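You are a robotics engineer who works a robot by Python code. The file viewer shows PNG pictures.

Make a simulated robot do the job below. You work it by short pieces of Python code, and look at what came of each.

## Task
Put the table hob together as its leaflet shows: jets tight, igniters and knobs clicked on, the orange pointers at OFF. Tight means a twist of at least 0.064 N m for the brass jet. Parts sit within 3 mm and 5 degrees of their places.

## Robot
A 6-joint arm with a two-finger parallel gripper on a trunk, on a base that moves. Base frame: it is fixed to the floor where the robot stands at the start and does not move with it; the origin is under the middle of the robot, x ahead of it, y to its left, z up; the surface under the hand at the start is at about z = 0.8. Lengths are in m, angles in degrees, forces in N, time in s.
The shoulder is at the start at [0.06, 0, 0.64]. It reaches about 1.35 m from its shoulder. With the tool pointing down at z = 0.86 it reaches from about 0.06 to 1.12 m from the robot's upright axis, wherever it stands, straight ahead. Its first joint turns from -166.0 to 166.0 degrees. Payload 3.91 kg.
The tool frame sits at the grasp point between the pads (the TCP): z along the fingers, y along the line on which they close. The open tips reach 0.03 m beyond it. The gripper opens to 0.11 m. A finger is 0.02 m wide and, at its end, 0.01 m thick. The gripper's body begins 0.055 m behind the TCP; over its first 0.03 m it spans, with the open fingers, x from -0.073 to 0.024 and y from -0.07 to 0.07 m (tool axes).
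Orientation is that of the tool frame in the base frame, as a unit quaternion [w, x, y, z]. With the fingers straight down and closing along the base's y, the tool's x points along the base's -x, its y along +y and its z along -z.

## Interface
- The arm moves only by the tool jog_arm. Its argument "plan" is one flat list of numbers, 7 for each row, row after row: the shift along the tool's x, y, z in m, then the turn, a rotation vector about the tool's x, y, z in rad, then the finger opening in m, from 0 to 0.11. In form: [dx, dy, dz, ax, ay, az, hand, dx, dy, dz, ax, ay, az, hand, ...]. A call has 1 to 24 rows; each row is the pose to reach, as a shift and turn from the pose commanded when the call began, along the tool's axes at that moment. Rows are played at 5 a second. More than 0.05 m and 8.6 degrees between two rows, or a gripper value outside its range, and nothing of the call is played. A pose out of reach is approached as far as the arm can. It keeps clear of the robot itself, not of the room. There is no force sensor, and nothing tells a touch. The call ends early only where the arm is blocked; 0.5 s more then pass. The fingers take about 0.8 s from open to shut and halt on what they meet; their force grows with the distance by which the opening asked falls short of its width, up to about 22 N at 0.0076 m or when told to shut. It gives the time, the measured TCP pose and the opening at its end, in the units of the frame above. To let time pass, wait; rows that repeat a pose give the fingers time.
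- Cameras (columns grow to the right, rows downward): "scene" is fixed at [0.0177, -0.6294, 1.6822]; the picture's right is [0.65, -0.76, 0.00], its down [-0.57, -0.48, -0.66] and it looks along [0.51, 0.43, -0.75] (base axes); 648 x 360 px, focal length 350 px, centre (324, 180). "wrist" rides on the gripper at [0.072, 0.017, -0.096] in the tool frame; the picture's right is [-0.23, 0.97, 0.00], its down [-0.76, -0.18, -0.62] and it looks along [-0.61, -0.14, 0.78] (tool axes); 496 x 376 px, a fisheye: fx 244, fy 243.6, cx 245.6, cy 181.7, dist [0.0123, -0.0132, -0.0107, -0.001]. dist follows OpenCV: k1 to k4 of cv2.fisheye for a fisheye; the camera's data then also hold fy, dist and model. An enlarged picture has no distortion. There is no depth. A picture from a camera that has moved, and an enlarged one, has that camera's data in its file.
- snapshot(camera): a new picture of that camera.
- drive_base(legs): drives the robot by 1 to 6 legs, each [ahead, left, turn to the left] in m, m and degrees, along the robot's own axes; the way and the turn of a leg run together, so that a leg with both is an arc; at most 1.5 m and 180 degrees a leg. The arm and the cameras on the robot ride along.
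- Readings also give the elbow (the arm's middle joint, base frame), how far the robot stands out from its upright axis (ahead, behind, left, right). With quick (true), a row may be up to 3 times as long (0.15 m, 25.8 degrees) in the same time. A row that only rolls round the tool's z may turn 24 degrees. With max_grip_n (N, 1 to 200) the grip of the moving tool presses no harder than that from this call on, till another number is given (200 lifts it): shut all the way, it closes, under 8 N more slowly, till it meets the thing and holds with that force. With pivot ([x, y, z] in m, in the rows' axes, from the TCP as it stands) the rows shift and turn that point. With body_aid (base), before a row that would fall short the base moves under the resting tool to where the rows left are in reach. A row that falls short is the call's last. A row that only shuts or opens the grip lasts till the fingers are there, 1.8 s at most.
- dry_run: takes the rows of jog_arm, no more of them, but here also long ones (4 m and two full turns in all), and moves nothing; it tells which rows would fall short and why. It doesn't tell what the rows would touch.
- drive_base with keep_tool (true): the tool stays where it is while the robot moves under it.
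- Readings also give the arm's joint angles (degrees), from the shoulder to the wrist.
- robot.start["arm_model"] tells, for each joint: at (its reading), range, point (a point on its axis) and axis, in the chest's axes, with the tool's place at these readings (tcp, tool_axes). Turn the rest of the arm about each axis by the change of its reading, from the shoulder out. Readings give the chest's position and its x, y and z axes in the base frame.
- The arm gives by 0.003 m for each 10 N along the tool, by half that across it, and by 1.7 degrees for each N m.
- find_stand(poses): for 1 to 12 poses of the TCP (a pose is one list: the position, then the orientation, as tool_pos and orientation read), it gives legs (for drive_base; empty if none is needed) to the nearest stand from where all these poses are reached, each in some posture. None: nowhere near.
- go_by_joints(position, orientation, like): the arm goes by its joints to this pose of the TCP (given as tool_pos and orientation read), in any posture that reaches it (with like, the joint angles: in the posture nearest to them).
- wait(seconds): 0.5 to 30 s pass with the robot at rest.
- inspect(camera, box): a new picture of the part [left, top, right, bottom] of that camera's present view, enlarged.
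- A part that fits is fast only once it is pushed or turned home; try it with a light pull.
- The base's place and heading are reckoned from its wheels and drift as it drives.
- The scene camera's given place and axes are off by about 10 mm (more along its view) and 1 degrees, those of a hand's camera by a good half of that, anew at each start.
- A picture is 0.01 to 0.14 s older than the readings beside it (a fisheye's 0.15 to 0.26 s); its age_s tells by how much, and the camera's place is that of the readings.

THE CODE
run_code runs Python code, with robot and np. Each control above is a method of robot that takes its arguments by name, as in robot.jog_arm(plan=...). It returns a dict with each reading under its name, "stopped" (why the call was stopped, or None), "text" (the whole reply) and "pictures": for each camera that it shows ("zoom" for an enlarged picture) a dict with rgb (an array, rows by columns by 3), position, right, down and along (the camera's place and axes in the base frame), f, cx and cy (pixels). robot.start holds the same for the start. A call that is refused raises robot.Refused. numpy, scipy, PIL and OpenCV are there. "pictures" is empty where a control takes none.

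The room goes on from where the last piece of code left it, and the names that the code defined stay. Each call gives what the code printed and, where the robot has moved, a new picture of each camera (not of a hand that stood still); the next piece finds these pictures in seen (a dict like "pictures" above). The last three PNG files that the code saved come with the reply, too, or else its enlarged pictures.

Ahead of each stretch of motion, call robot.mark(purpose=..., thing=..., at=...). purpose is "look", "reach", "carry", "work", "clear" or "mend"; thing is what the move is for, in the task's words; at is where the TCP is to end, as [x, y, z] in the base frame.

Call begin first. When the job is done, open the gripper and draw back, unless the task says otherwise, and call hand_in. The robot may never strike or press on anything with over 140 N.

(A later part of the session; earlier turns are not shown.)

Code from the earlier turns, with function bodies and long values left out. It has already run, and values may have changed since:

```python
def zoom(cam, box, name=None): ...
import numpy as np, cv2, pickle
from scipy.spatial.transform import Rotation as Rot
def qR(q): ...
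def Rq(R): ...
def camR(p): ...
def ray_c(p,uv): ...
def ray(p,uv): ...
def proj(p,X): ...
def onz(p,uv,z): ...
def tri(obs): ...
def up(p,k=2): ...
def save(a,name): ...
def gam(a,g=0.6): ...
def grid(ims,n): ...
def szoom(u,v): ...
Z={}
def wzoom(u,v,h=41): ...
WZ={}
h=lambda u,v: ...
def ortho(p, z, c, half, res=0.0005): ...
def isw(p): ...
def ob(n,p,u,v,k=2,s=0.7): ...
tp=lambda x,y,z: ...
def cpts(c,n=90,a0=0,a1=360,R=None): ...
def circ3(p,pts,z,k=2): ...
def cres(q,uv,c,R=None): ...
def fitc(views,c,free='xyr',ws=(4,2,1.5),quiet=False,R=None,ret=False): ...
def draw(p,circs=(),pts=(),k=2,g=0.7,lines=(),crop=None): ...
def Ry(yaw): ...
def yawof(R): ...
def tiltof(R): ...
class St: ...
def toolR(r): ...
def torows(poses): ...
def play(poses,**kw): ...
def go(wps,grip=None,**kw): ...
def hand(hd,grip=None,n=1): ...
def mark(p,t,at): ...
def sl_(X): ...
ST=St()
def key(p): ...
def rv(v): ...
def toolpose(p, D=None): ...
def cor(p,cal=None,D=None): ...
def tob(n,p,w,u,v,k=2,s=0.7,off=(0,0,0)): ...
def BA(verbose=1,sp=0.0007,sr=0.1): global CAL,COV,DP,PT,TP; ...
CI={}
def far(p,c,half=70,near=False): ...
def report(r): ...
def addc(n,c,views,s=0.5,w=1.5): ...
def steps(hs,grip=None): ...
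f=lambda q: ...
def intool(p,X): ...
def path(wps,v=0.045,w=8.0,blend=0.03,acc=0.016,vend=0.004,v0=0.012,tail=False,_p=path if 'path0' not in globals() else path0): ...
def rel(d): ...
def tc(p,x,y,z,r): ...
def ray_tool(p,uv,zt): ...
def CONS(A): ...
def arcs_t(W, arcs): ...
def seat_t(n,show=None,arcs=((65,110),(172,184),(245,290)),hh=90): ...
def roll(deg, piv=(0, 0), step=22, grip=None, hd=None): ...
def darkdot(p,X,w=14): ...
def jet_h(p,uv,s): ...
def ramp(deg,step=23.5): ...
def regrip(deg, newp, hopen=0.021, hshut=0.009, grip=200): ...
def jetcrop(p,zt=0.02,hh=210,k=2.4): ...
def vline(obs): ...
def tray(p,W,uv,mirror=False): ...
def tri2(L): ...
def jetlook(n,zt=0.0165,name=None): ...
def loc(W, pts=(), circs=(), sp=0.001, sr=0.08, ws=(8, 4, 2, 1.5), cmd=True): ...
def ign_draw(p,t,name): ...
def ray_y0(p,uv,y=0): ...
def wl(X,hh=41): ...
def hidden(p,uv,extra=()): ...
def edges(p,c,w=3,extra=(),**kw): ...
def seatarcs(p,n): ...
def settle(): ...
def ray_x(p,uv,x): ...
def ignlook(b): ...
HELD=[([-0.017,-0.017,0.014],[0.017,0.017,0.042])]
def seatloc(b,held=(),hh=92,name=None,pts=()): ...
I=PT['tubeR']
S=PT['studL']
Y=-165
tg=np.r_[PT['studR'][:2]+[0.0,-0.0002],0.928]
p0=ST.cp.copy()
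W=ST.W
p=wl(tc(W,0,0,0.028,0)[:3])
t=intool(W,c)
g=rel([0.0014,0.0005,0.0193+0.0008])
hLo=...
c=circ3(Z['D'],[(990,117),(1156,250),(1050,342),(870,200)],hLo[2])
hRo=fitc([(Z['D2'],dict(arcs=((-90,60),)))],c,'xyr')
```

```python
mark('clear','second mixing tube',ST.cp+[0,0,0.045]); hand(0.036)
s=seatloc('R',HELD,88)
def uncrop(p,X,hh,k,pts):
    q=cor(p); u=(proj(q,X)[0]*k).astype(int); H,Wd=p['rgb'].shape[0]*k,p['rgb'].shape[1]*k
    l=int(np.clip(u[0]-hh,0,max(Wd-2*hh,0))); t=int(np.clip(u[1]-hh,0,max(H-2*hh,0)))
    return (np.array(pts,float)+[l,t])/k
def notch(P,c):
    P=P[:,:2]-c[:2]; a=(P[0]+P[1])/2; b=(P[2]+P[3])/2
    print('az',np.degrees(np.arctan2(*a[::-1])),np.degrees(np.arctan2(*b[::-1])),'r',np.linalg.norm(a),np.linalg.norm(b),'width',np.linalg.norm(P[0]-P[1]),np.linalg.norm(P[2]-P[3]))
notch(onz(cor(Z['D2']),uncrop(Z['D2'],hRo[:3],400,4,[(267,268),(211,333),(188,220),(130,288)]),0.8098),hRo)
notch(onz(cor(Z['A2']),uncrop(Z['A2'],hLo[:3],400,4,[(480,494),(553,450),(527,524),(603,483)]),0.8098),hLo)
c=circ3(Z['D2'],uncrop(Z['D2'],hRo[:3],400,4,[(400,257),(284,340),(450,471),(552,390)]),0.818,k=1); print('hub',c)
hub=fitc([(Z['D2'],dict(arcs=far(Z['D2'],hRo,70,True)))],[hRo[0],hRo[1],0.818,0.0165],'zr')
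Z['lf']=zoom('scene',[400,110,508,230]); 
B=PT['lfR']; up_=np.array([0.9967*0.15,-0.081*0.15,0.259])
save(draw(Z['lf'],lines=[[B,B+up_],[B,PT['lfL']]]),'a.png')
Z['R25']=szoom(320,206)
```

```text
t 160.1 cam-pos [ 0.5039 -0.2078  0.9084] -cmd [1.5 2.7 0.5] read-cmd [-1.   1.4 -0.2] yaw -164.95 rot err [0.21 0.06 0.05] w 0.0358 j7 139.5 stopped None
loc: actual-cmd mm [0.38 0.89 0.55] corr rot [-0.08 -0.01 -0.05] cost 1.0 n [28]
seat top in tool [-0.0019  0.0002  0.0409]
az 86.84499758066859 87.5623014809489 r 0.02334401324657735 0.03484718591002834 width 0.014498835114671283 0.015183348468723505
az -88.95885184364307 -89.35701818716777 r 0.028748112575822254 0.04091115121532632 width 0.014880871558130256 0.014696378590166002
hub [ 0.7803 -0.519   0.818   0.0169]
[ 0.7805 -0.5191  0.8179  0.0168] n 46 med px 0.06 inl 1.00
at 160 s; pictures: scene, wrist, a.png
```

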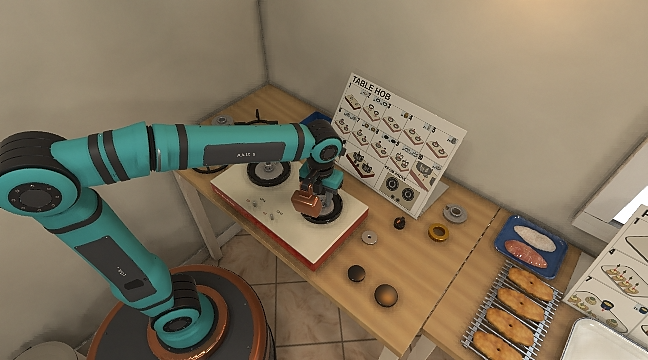

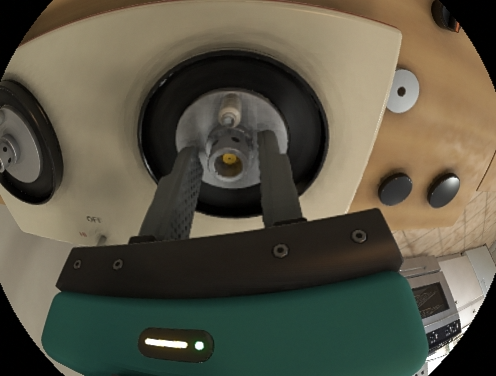

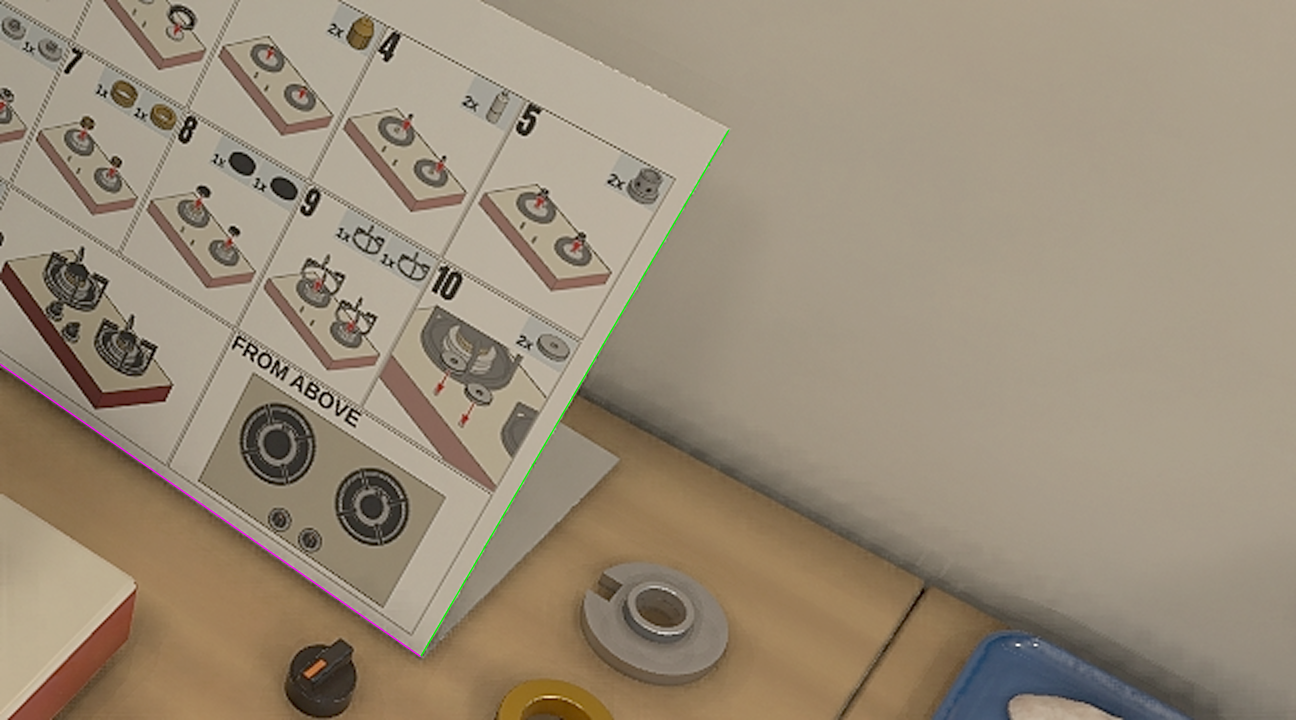

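```python
lib9=r'''
def boxpts(lo,hi,d=0.006):
    g=[np.linspace(a,b,max(2,int(np.ceil((b-a)/d))+1)) for a,b in zip(lo,hi)]
    P=np.stack(np.meshgrid(*g,indexing='ij'),-1).reshape(-1,3)
    return P[((P==np.array(lo))|(P==np.array(hi))).any(1)]
HB={'body':boxpts([-.024,-.058,-.10],[.024,.058,-.055]),'housing':boxpts([-.118,-.046,-.14],[-.068,.046,-.053]),'camera':boxpts([.062,.003,-.135],[.102,.039,-.095]),'flange':boxpts([-.035,-.035,-.17],[.035,.035,-.10],0.01)}
def handpts(p,R,w):
    o={k:v@R.T+p for k,v in HB.items()}; F=[]
    for s in(1,-1):
        for y1,z0,z1 in((0.0105,0.002,0.03),(0.017,-0.075,0.002)):
            ys=sorted([s*w/2,s*(w/2+y1)]); F.append(boxpts([-.01,ys[0],z0],[.01,ys[1],z1],0.004))
    o['fingers']=np.vstack(F)@R.T+p
    c=p-R[:,2]*0.205; a=np.r_[c[:2]-[0.06,0],0]; a/=np.linalg.norm(a); n=np.array([-a[1],a[0],0]); th=np.radians(np.arange(0,360,15))
    ring=np.outer(np.cos(th),a)+np.outer(np.sin(th),[0,0,1])
    o['wrist']=np.vstack([c+0.043*ring+n*s for s in np.linspace(-.048,.048,7)])
    ring=np.outer(np.cos(th),n)+np.outer(np.sin(th),[0,0,1])
    o['forearm']=np.vstack([c-a*s+[0,0,0.15*s]+0.058*ring for s in np.arange(0.04,0.35,0.02)])
    return o
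def dbox(P,o,A,lo,hi):
    L=(P-o)@A; d=np.maximum(np.array(lo)-L,L-np.array(hi))
    return np.where((d>0).any(1),np.linalg.norm(np.maximum(d,0),axis=1),d.max(1))
def dcyl(P,c,r,z1,r0=0,z0=0.79):
    rr=np.hypot(*(P[:,:2]-c[:2]).T); dr=rr-r if r0==0 else np.maximum(rr-r,r0-rr); dz=np.maximum(P[:,2]-z1,z0-P[:,2])
    d=np.c_[dr,dz]; return np.where((d>0).any(1),np.linalg.norm(np.maximum(d,0),axis=1),d.max(1))
_e=np.array([0.0812,0.9967,0]); _u=np.array([0.9967*0.15,-0.081*0.15,0.259]); _u/=np.linalg.norm(_u)
_A=np.array([_e,_u,np.cross(_e,_u)]).T
_H=Rot.from_euler('z',-0.7,degrees=True).as_matrix()
ENV={'leaflet':lambda P:dbox(P,np.array([0.6832,-0.4379,0.8053]),_A,[0,0,-0.003],[0.42,0.30,0.003]),
 'backwall':lambda P:0.9207-0.0135*(0.4575-P[:,1])-P[:,0],'leftwall':lambda P:0.4575+0.012*(0.92-P[:,0])-P[:,1],
 'table':lambda P:dbox(P,np.zeros(3),np.eye(3),[0.31,-1.5,0.76],[0.92,0.45,0.7997]),
 'hob':lambda P:dbox(P,np.array([0.4605,-0.0995,0.8]),_H,[-0.122,-0.218,0],[0.122,0.218,0.0595]),
 'bluebox':lambda P:dbox(P,np.zeros(3),np.eye(3),[0.70,0.033,0.8],[0.865,0.122,0.842])}
def clear(poses,skip=(),show=4,extra=None):
    best={}
    for i,(p,R,w) in enumerate(poses):
        H=handpts(np.array(p),R,max(w,0))
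        if extra is not None: H['held']=extra@R.T+p
        for k,P in H.items():
            for n,f in ENV.items():
                if n in skip or (k,n) in skip: continue
                d=f(P).min()
                if d<best.get((k,n),(9,))[0]: best[(k,n)]=(d,i)
    L=sorted(best.items(),key=lambda x:x[1][0])[:show]
    print('; '.join('%s-%s %.0f mm @%d'%(k,n,d*1000,i) for (k,n),(d,i) in L)); return L[0][1][0]
def cylpts(r,z0,z1,x=0,y=0):
    th=np.radians(np.arange(0,360,10)); return np.vstack([np.c_[x+q*np.cos(th),y+q*np.sin(th),0*th+z] for z in(z0,z1) for q in(r,r*0.66,r*0.33)])
'''
open('lib9.py','w').write(lib9); exec(lib9)
print('hob corners',onz(cor(Z['L']),np.array([(632,26)])/2,0.8595),onz(cor(Z['R']),np.array([(1232,375)])/2,0.8595),onz(cor(Z['C']),np.array([(676,618)])/2,0.8595))
def cyl(n,c,r,z1,r0=0,z0=0.79): ENV[n]=lambda P,c=np.array(c):dcyl(P,c,r,z1,r0,z0)
crL=fitc([(Z['D'],dict(arcs=((-100,70),)))],circ3(Z['D'],[(800,350),(937,470),(830,549),(699,420)],0.8157),'xyr')
cyl('crownL',crL,crL[3],0.816); cyl('crownS',CI['crS'],0.0225,0.816); cyl('knobA',PT['knobA'],0.03,0.828); cyl('knobB',PT['knobB'],0.03,0.828)
cyl('supL',[0.6446,0.2255],0.08,0.86); cyl('supS',[0.4463,0.2551],0.075,0.86)
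for b in 'LR':
    cyl('ring'+b,CI['seat'+b],CI['tr'+b][3],0.8745,CI['tr'+b][3]-0.003); cyl('ign'+b,PT['pin'+b],0.006,0.8975); cyl('tube'+b,PT['stud'+b],0.0121,0.893); cyl('sp'+b,PT['sp'+b],0.0045,0.8812)
for Y in (-175,-170,-165,-160,-155,-150):
    for off in (0,0.005):
        g=np.r_[hRo[:2],0.8325]-Ry(Y)[:,0]*off
        print(Y,off,end=': '); clear([(g+[0,0,z],Ry(Y),0.084) for z in np.arange(0,0.11,0.015)],skip=('table',))
for Y in (-15,-20,-25,200,205):
    for off in (0,0.005):
        g=np.r_[hLo[:2],0.8325]-Ry(Y)[:,0]*off*(-1 if Y<0 else 1)
        print('L',Y,off,end=': '); clear([(g+[0,0,z],Ry(Y),0.096) for z in np.arange(0,0.11,0.03)],skip=('table',))
```

```text
hob corners [[0.5951 0.113  0.8595]] [[ 0.5899 -0.3202  0.8595]] [[0.3512 0.116  0.8595]]
[ 0.6819 -0.5134  0.8157  0.0291] n 52 med px 0.12 inl 0.96
-175 0: body-leaflet 12 mm @5; fingers-leaflet 13 mm @5; wrist-leaflet 19 mm @0; forearm-leaflet 22 mm @0
-175 0.005: body-leaflet 13 mm @5; fingers-leaflet 14 mm @5; wrist-leaflet 22 mm @0; forearm-leaflet 26 mm @0
-170 0: body-leaflet 11 mm @5; fingers-leaflet 13 mm @5; wrist-leaflet 19 mm @0; camera-backwall 20 mm @0
-170 0.005: body-leaflet 12 mm @4; fingers-leaflet 15 mm @4; wrist-leaflet 22 mm @0; camera-backwall 24 mm @0
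-165 0: body-leaflet 10 mm @4; fingers-leaflet 14 mm @4; camera-backwall 18 mm @0; wrist-leaflet 19 mm @0
-165 0.005: body-leaflet 12 mm @3; fingers-leaflet 16 mm @3; wrist-leaflet 22 mm @0; camera-backwall 23 mm @0
-160 0: body-leaflet 10 mm @3; fingers-leaflet 15 mm @3; camera-backwall 18 mm @0; wrist-leaflet 19 mm @0
-160 0.005: body-leaflet 12 mm @3; fingers-leaflet 17 mm @3; camera-backwall 23 mm @0; wrist-leaflet 23 mm @0
-155 0: body-leaflet 11 mm @3; fingers-leaflet 17 mm @3; camera-backwall 18 mm @0; wrist-leaflet 19 mm @0
-155 0.005: body-leaflet 13 mm @2; fingers-leaflet 19 mm @2; camera-backwall 23 mm @0; wrist-leaflet 23 mm @0
-150 0: body-leaflet 12 mm @2; fingers-leaflet 19 mm @2; wrist-leaflet 19 mm @0; camera-backwall 19 mm @0
-150 0.005: body-leaflet 14 mm @2; fingers-leaflet 22 mm @2; wrist-leaflet 23 mm @0; camera-backwall 24 mm @0
L -15 0: fingers-leftwall 16 mm @0; wrist-leftwall 17 mm @0; camera-leftwall 18 mm @0; body-leftwall 19 mm @0
L -15 0.005: fingers-leftwall 14 mm @0; wrist-leftwall 16 mm @0; camera-leftwall 17 mm @0; body-leftwall 18 mm @0
L -20 0: camera-leftwall 11 mm @0; fingers-leftwall 16 mm @0; wrist-leftwall 17 mm @0; body-leftwall 18 mm @0
L -20 0.005: camera-leftwall 9 mm @0; fingers-leftwall 15 mm @0; wrist-leftwall 15 mm @0; body-leftwall 17 mm @0
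L -25 0: camera-leftwall 4 mm @0; wrist-leftwall 17 mm @0; fingers-leftwall 18 mm @0; body-leftwall 18 mm @0
L -25 0.005: camera-leftwall 2 mm @0; wrist-leftwall 15 mm @0; fingers-leftwall 16 mm @0; body-leftwall 16 mm @0
L 200 0: fingers-supL 16 mm @0; fingers-leftwall 17 mm @0; wrist-leftwall 17 mm @0; body-leftwall 18 mm @0
L 200 0.005: fingers-supL 16 mm @0; fingers-leftwall 19 mm @0; wrist-leftwall 19 mm @0; body-leftwall 20 mm @0
L 205 0: fingers-supL 16 mm @0; wrist-leftwall 17 mm @0; fingers-leftwall 18 mm @0; body-leftwall 18 mm @0
L 205 0.005: fingers-supL 15 mm @0; wrist-leftwall 19 mm @0; fingers-leftwall 20 mm @0; body-leftwall 21 mm @0
at 160 s; pictures: none, as the robot has not moved
```

```python
ENV['hob']=lambda P:dbox(P,np.array([0.4706,-0.1022,0.8]),_H,[-0.123,-0.218,0],[0.123,0.218,0.0595])
Y=-155; g=np.r_[hRo[:2],0.8325]-Ry(Y)[:,0]*0.004
p0=ST.cp.copy()
ps=path([(p0+[0,0,0.045],),([0.66,-0.535,0.955],Y,0.085),(g+[0,-0.004,0.085],),(g+[0,0,0.028],)],blend=0.04,tail=True)
print(len(ps)); m=clear(ps[2:],skip=('table',))
if m>0.01:
    mark('reach','small burner head',g); play(ps)
    W=W26=ST.W; p=WZ['26h']=wl(hRo[:3],70); q=WZ['26c']=wl(crL[:3],50)
    save(draw(p,[hRo,hub]),'a.png'); Z['g26']=szoom(452,190); save(draw(Z['g26']),'b.png')
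    Z['R25']=szoom(320,206); S=PT['studR']
    save(draw(Z['R25'],[np.r_[S[:2],0.8925,0.0121],np.r_[S[:2],0.8683,0.0161]],k=6,crop=(PT['jetR']+[0.01,0,0],330)),'c.png')
```

```text
16
body-leaflet 13 mm @13; fingers-leaflet 18 mm @13; camera-backwall 22 mm @10; fingers-ignR 26 mm @0
t 163.5 cam-pos [ 0.7777 -0.5215  0.8601] -cmd [ 0.9 -0.7 -0.4] read-cmd [-0.3  0.6  0.4] yaw -155.00 rot err [0.13 0.13 0.  ] w 0.0851 j7 118.9 stopped None
at 164 s; pictures: scene, wrist, a.png, b.png, c.png
```

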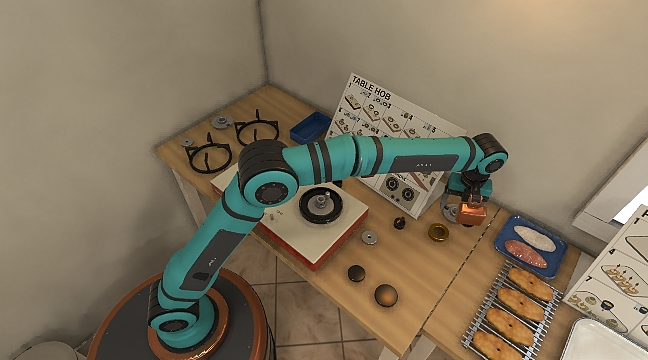

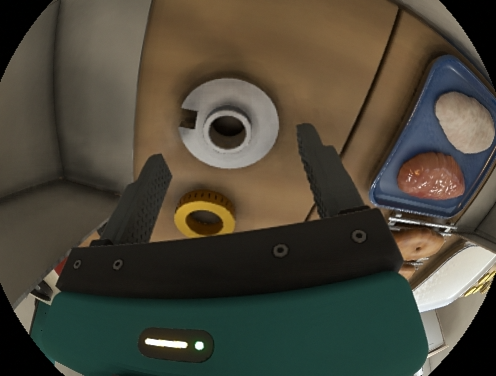

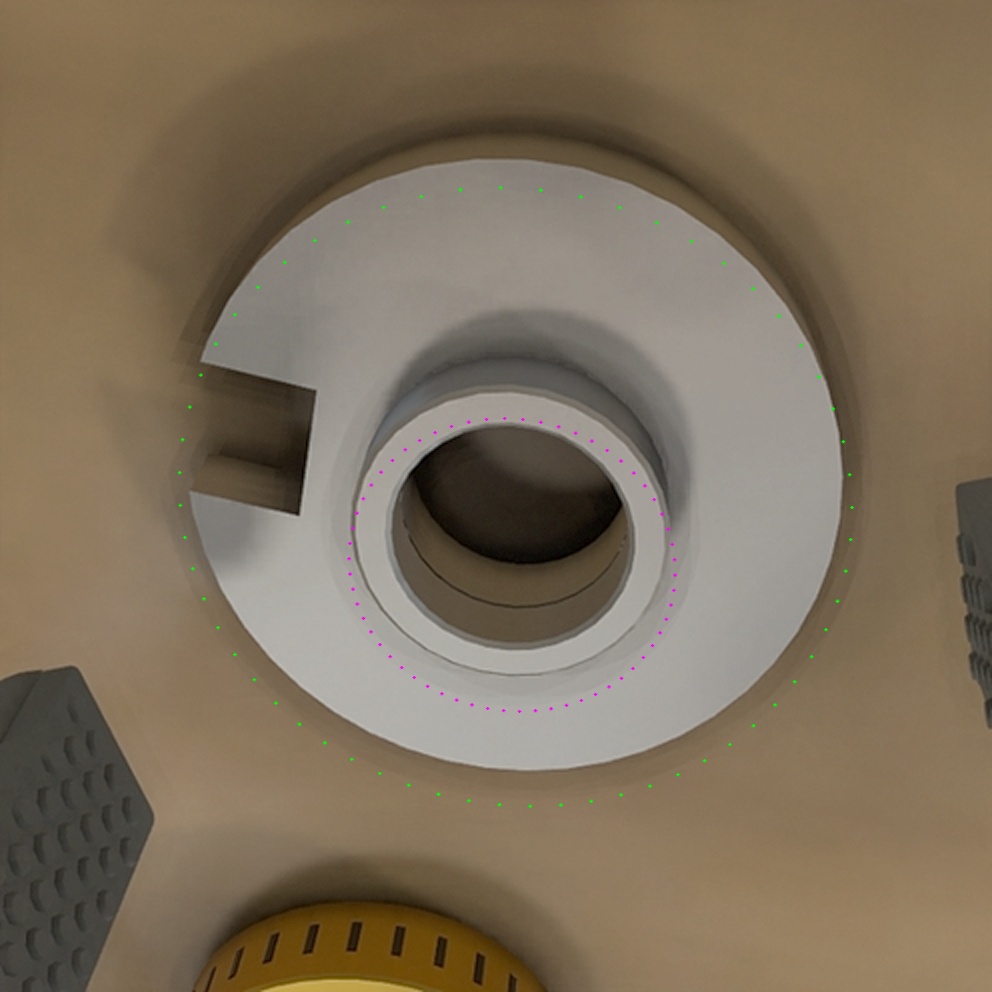

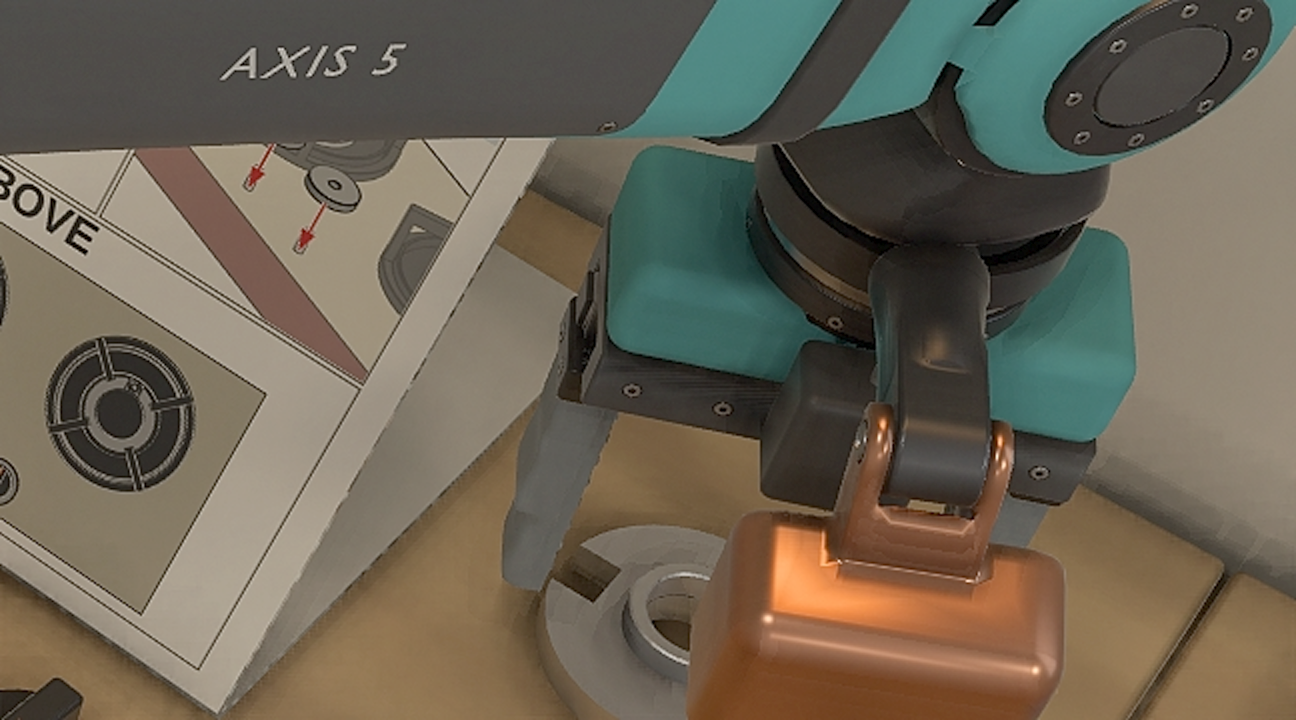

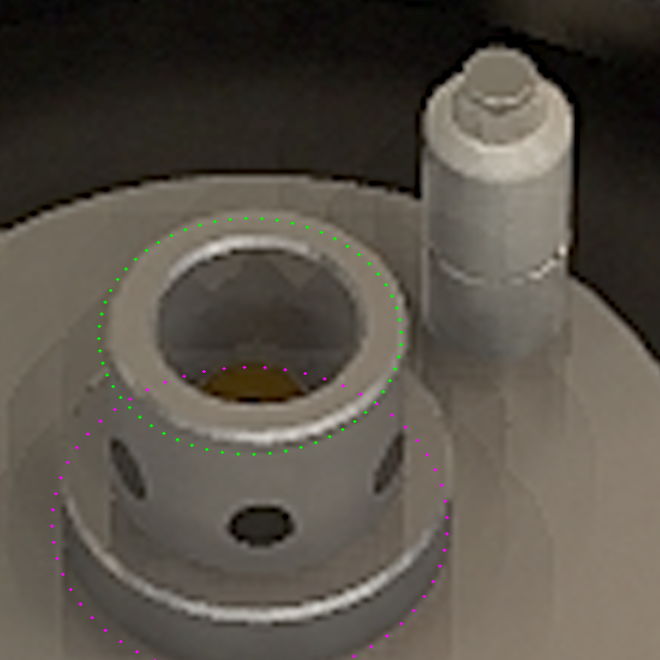

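```python
p=WZ['26h']
c=circ3(p,[(500,159),(842,480),(530,770),(240,650),(280,243)],0.805); print(c)
c=fitc([p],np.r_[c[:2],0.805,0.0359],'xyz',ws=(8,4,1.5)); th=intool(W26,c); print('head in tool',th)
loc(W26,[],[(p,hRo,{})],ws=(24,12,4,1.5),sp=0.004); print(intool(W26,hRo))
notch(onz(cor(p),np.array([(316,391),(300,516),(201,361),(190,490)])/2,0.8098),hRo)
hb=fitc([(p,dict(arcs=far(p,hRo,80)))],hub,'zr'); bo=fitc([(p,dict(arcs=far(p,hRo,70,True)))],np.r_[hub[:2],hb[2],0.013],'r')
save(draw(p,[hRo,hb,bo]),'a.png')
```

```text
[ 0.7813 -0.5176  0.805   0.036 ]
[ 0.7813 -0.5184  0.8036  0.0359] n 118 med px 0.11 inl 0.97
head in tool [ 0.0046 -0.0011  0.0565]
loc: actual-cmd mm [-0.01 -1.39  5.84] corr rot [-0.04 -0.03 -0.03] cost 1.4 n [117]
[ 0.0046 -0.0011  0.0565]
az 87.63937990316296 87.40039563865751 r 0.023028467157003636 0.03508799655607011 width 0.014761478910723321 0.014903353034497038
[ 0.7805 -0.5191  0.8186  0.0164] n 53 med px 0.07 inl 1.00
[ 0.7805 -0.5191  0.8186  0.013 ] n 38 med px 0.26 inl 0.76
at 164 s; pictures: a.png
```

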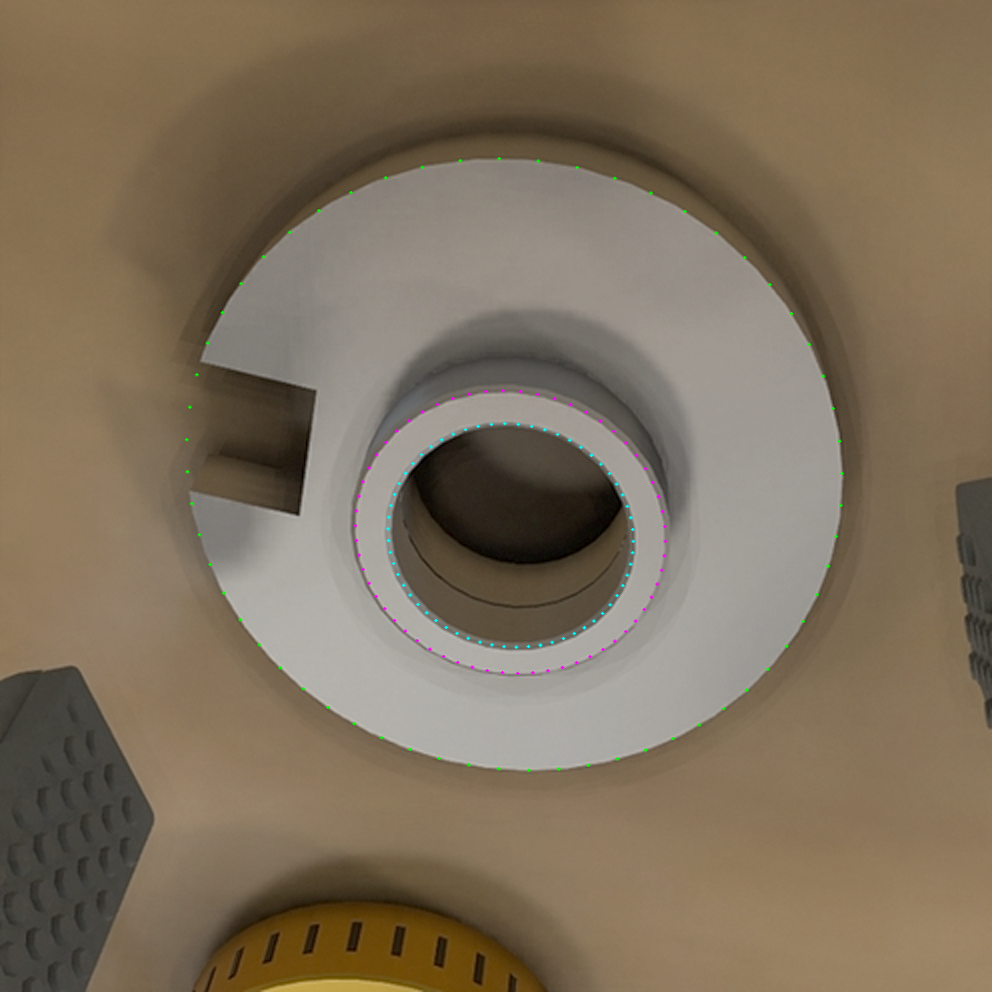

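```python
g=np.r_[ST.cp[:2]+[0,0.0002],0.8322]
go([(g,)],v=0.012,v0=0.006,vend=0.003)
steps([0.075,0.067])
Y1=-155+360+(-0.9-87.5)
tgt=np.r_[PT['studR'][:2]+[0.0008,0]-(Ry(Y1)@np.array([0.004,0,0]))[:2],0.933]
p0=ST.cp.copy()
wps=[(p0+[0,-0.002,0.07],),([0.67,-0.53,0.955],-150),([0.585,-0.45,0.965],-65),([0.525,-0.33,0.965],25),(tgt+[0,0,0.03],Y1),(tgt,Y1)]
ps=path(wps,v=0.05,w=21,acc=0.02,v0=0.012,blend=0.04); print(len(ps))
clear(ps[1:],skip=('table',),extra=cylpts(0.036,0.013,0.032,0.004),show=6)
for a,b in zip(ps[:-1],ps[1:]): print(np.round(np.linalg.norm(a[0]-b[0]),3),np.round(np.degrees(Rot.from_matrix(a[1].T@b[1]).magnitude())),end=' | ')
```

```text
t 164.5 cam-pos [ 0.7781 -0.5199  0.8295] -cmd [ 1.2  0.7 -2.7] read-cmd [-0.9  0.7 -1.2] yaw -154.96 rot err [0.3  0.18 0.04] w 0.0851 j7 118.9 stopped None
t 165.6 cam-pos [ 0.7778 -0.5191  0.8317] -cmd [ 1.   1.5 -0.5] read-cmd [-0.7  0.8 -0.9] yaw -155.00 rot err [-0.05  0.01  0.  ] w 0.0711 j7 119.0 stopped None
20
held-ignR 4 mm @18; fingers-ignR 7 mm @18; held-tubeR 8 mm @18; body-leaflet 15 mm @0; fingers-tubeR 23 mm @18; camera-backwall 25 mm @0
0.038 0.0 | 0.046 2.0 | 0.048 2.0 | 0.037 10.0 | 0.026 20.0 | 0.028 20.0 | 0.028 20.0 | 0.028 20.0 | 0.03 20.0 | 0.03 20.0 | 0.03 20.0 | 0.03 20.0 | 0.028 20.0 | 0.027 20.0 | 0.028 20.0 | 0.027 20.0 | 0.019 15.0 | 0.019 2.0 | 0.01 0.0 |
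at 166 s; pictures: scene, wrist
```

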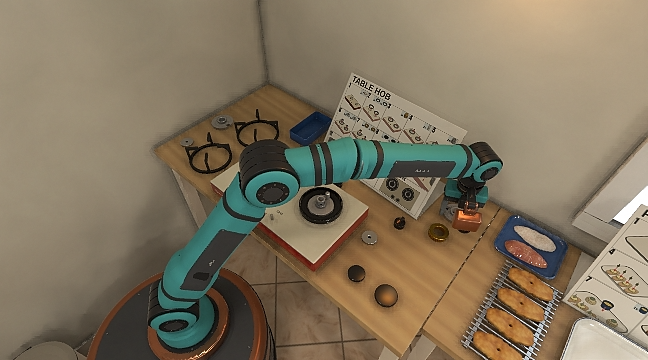

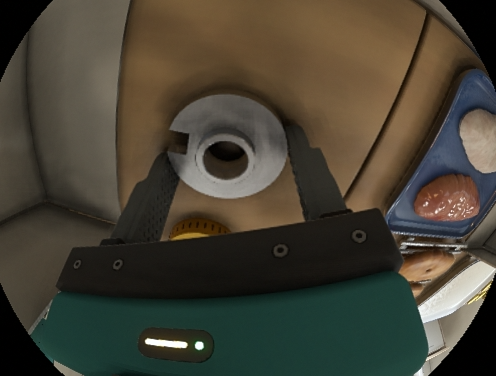

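```python
tgt[2]=0.937
wps=[(p0+[0,-0.003,0.075],),([0.67,-0.53,0.958],-150),([0.585,-0.45,0.968],-65),([0.525,-0.33,0.970],25),(tgt+[0,0,0.032],Y1),(tgt,Y1)]
ps=path(wps,v=0.048,w=18.5,acc=0.017,v0=0.008,blend=0.04); print(len(ps))
m=clear(ps,skip=('table',),extra=cylpts(0.036,0.013,0.032,0.004),show=4)
assert len(ps)<=24 and m>0.005
mark('carry','small burner head',tgt-[0,0,0.029])
play(ps,quick=True); settle()
HELD=[([-0.033,-0.037,0.012],[0.041,0.037,0.033])]
W=W27=ST.W; s=WZ['27s']=wl(CI['seatR'][:3],100); p=WZ['27h']=wl(tc(W,0.004,0,0.022,0)[:3],66)
save(draw(s,[CI['seatR'],CI['trR']],[np.r_[PT['pinR'][:2],0.8975]]),'a.png'); save(draw(p,[tc(p,0.004,0,0.022,0.0359)]),'b.png')
Z['R27']=szoom(320,198); save(draw(Z['R27']),'c.png')
```

```text
22
held-ignR 8 mm @21; fingers-ignR 11 mm @21; held-tubeR 12 mm @21; body-leaflet 14 mm @0
t 170.5 cam-pos [ 0.5019 -0.2054  0.9387] -cmd [2.  1.3 1.7] read-cmd [-0.6  2.7  1.7] yaw 116.51 rot err [-0.04  0.21 -0.09] w 0.0711 j7 -141.4 stopped None
t 171.0 cam-pos [ 0.5019 -0.2055  0.9387] -cmd [2.  1.1 1.7] read-cmd [-0.5  2.5  1.8] yaw 116.46 rot err [-0.03  0.19 -0.14] w 0.0711 j7 -141.3 stopped None
at 171 s; pictures: scene, wrist, a.png, b.png, c.png
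```

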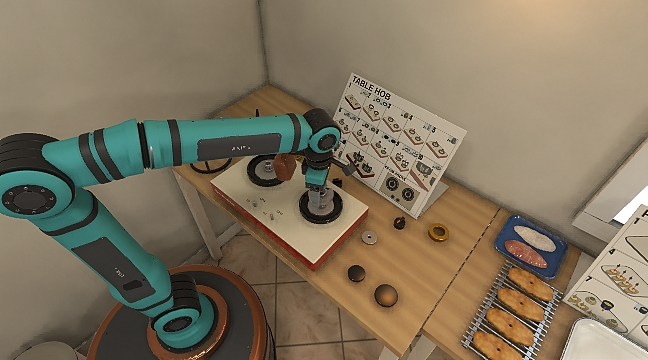

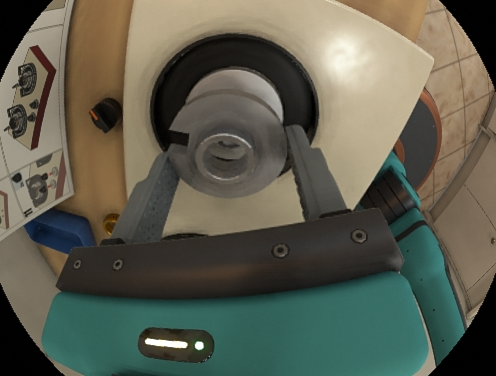

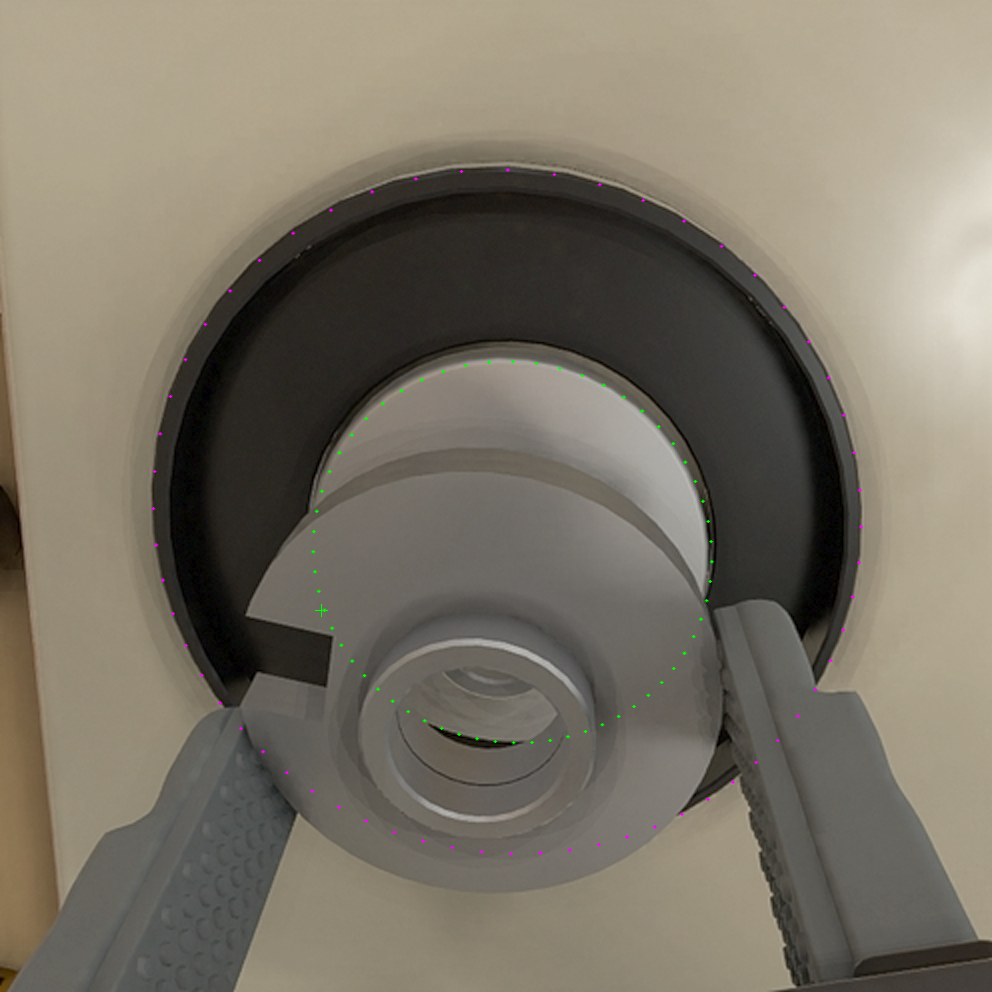

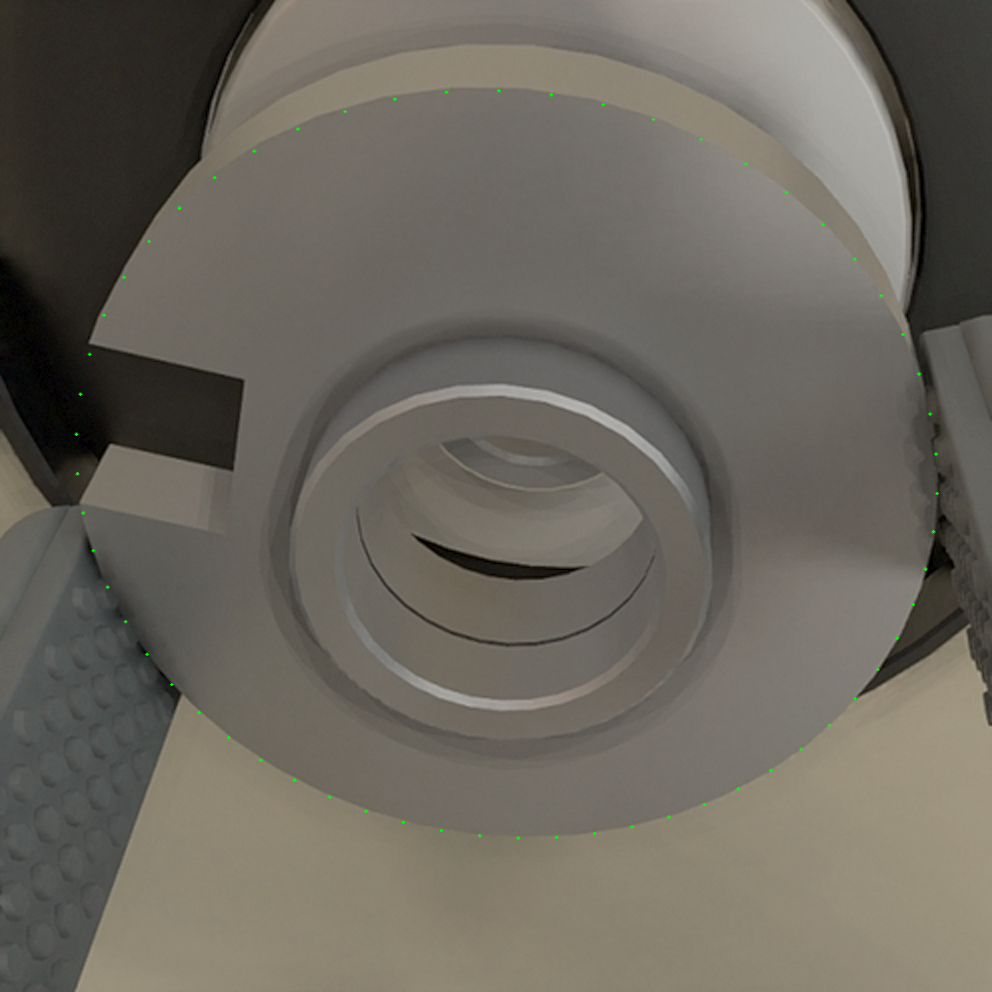

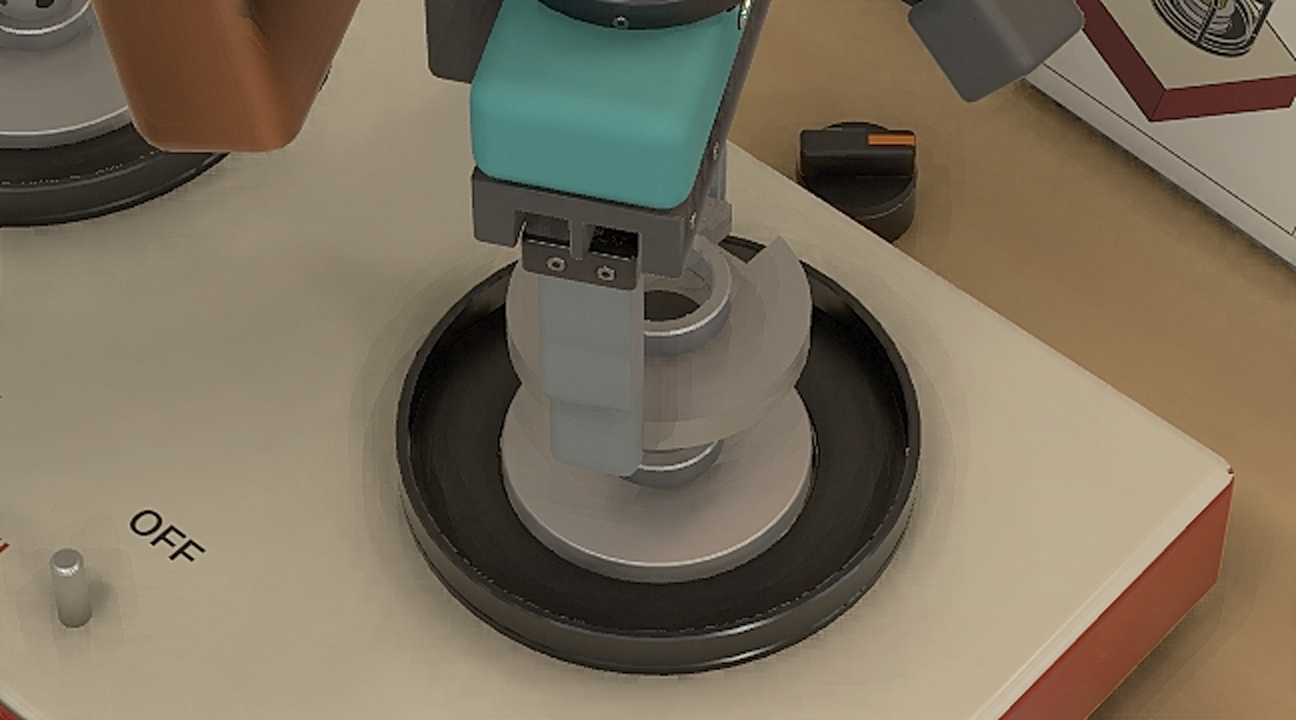

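```python
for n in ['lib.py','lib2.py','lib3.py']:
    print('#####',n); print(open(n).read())
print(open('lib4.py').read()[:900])
save(draw(WZ['27s'],[CI['seatR'],CI['trR']],[np.r_[PT['pinR'][:2],0.8975]]),'a.png')
save(draw(WZ['27h']),'b.png')
save(draw(Z['R27']),'c.png')
```

```text
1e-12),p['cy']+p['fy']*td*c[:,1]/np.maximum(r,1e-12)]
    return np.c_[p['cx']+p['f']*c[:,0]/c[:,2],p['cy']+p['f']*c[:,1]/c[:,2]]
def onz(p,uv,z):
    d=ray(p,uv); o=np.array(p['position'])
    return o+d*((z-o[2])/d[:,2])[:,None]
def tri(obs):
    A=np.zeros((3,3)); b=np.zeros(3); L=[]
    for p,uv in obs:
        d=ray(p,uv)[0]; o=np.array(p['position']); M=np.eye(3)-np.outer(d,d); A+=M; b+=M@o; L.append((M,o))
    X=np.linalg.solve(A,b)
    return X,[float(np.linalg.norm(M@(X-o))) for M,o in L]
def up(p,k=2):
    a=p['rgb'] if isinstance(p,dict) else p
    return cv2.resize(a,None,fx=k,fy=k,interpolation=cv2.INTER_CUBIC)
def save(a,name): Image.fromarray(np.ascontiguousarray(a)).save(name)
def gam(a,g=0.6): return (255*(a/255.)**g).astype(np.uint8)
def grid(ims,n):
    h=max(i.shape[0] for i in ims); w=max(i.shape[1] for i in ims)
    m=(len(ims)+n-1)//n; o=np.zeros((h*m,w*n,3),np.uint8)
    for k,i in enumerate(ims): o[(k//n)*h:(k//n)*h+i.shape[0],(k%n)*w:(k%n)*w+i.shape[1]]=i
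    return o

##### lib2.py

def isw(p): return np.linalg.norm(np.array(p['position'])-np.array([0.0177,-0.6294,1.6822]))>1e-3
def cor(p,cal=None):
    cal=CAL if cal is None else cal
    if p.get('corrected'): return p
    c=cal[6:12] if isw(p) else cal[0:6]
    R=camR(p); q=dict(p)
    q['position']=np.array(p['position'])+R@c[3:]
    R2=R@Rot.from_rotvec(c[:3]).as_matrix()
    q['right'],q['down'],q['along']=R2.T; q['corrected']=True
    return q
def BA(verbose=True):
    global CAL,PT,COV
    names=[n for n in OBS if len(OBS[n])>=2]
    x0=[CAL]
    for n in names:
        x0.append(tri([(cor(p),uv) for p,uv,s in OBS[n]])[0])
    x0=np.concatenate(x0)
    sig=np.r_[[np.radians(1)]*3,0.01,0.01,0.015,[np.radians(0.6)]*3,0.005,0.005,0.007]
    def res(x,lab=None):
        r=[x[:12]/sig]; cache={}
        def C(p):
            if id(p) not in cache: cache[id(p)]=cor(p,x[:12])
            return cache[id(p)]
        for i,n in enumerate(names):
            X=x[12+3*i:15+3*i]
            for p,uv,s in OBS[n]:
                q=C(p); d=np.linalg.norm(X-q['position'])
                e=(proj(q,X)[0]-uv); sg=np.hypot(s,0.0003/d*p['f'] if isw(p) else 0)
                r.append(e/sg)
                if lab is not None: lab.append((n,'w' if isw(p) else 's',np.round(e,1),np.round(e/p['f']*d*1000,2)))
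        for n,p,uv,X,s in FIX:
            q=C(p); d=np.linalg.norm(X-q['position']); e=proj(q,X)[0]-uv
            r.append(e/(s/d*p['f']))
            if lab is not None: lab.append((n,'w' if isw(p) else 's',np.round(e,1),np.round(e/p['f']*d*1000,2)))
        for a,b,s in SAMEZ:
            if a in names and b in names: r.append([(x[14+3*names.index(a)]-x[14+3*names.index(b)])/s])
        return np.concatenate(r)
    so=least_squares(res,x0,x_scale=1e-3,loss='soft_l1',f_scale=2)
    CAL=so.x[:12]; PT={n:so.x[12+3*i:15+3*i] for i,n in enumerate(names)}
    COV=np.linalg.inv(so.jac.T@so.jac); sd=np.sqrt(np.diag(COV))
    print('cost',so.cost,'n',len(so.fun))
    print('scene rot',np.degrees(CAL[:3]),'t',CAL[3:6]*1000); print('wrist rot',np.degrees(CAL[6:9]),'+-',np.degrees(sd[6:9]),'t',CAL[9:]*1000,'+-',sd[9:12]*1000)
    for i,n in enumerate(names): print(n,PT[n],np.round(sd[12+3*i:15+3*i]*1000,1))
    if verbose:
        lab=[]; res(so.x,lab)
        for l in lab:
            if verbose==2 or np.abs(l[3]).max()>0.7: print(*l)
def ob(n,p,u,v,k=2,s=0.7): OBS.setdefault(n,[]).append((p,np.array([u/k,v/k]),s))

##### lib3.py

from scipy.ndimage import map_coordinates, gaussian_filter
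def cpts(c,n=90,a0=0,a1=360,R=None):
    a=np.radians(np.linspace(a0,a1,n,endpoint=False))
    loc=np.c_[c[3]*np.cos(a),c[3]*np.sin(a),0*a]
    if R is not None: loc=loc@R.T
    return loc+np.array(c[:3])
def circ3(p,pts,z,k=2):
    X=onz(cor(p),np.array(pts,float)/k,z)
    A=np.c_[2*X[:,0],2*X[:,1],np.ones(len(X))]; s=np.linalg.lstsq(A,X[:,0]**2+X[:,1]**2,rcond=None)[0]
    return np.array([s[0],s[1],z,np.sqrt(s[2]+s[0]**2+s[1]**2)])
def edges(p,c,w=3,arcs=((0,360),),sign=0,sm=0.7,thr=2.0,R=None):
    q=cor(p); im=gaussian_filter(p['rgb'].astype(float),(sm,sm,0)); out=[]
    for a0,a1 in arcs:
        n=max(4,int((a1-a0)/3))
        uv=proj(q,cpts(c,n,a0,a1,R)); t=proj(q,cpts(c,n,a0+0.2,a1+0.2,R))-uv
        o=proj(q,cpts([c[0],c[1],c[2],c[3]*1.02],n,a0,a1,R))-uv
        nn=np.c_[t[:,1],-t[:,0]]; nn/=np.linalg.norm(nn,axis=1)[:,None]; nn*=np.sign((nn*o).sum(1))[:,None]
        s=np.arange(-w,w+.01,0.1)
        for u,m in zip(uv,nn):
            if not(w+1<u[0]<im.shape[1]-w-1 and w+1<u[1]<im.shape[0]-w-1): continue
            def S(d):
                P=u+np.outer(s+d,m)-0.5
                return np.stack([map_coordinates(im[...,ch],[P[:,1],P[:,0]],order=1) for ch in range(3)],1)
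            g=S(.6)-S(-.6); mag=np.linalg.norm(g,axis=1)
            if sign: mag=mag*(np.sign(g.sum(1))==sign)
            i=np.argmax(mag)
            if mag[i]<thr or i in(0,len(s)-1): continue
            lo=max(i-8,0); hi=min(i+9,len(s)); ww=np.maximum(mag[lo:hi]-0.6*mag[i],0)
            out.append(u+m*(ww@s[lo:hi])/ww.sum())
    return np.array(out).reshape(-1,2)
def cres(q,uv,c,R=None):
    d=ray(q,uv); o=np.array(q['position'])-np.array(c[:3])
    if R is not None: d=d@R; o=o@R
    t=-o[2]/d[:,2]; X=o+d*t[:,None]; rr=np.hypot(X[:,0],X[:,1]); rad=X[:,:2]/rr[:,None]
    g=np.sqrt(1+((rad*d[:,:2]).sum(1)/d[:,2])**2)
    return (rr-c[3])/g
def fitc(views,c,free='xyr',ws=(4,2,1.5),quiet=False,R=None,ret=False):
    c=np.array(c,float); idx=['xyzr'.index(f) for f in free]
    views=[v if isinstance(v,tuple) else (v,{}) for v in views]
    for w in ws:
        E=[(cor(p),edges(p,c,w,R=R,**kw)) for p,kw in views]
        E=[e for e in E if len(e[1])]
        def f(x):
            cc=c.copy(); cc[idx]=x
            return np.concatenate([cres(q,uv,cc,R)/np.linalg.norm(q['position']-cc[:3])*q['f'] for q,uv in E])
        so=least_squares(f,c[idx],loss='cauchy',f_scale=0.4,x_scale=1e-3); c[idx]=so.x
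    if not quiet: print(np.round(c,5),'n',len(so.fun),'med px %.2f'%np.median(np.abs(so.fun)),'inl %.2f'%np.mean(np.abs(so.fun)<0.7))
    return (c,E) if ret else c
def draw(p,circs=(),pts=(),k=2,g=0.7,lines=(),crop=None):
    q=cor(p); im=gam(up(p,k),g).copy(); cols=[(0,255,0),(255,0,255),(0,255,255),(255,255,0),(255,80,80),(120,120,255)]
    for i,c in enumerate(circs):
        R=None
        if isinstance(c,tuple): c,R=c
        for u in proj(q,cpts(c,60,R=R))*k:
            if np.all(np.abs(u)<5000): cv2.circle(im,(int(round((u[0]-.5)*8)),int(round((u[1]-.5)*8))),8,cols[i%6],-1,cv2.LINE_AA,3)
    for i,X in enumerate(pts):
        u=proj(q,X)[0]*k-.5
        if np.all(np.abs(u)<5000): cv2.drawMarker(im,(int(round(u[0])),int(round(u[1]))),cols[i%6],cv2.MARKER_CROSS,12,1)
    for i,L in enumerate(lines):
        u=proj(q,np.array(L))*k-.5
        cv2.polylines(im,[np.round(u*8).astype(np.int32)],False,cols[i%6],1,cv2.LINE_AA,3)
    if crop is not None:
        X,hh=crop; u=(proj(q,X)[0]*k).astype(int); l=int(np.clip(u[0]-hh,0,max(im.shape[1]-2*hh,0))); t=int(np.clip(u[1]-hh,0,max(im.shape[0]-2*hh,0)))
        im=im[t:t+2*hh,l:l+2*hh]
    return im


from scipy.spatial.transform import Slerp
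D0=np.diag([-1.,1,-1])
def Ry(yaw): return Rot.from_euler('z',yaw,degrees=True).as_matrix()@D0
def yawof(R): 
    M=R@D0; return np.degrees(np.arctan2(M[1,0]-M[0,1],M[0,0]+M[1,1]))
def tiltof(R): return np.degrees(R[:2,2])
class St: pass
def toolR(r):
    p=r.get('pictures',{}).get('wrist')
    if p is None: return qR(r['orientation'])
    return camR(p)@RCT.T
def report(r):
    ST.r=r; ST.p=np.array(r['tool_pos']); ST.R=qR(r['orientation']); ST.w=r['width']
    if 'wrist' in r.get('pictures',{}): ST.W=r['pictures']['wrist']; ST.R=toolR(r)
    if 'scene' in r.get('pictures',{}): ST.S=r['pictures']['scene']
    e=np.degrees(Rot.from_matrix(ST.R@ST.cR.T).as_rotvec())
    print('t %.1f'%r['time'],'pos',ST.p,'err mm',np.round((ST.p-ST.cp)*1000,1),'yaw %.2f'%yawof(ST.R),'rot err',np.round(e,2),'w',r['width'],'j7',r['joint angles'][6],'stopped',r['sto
at 171 s; pictures: a.png, b.png, c.png
```

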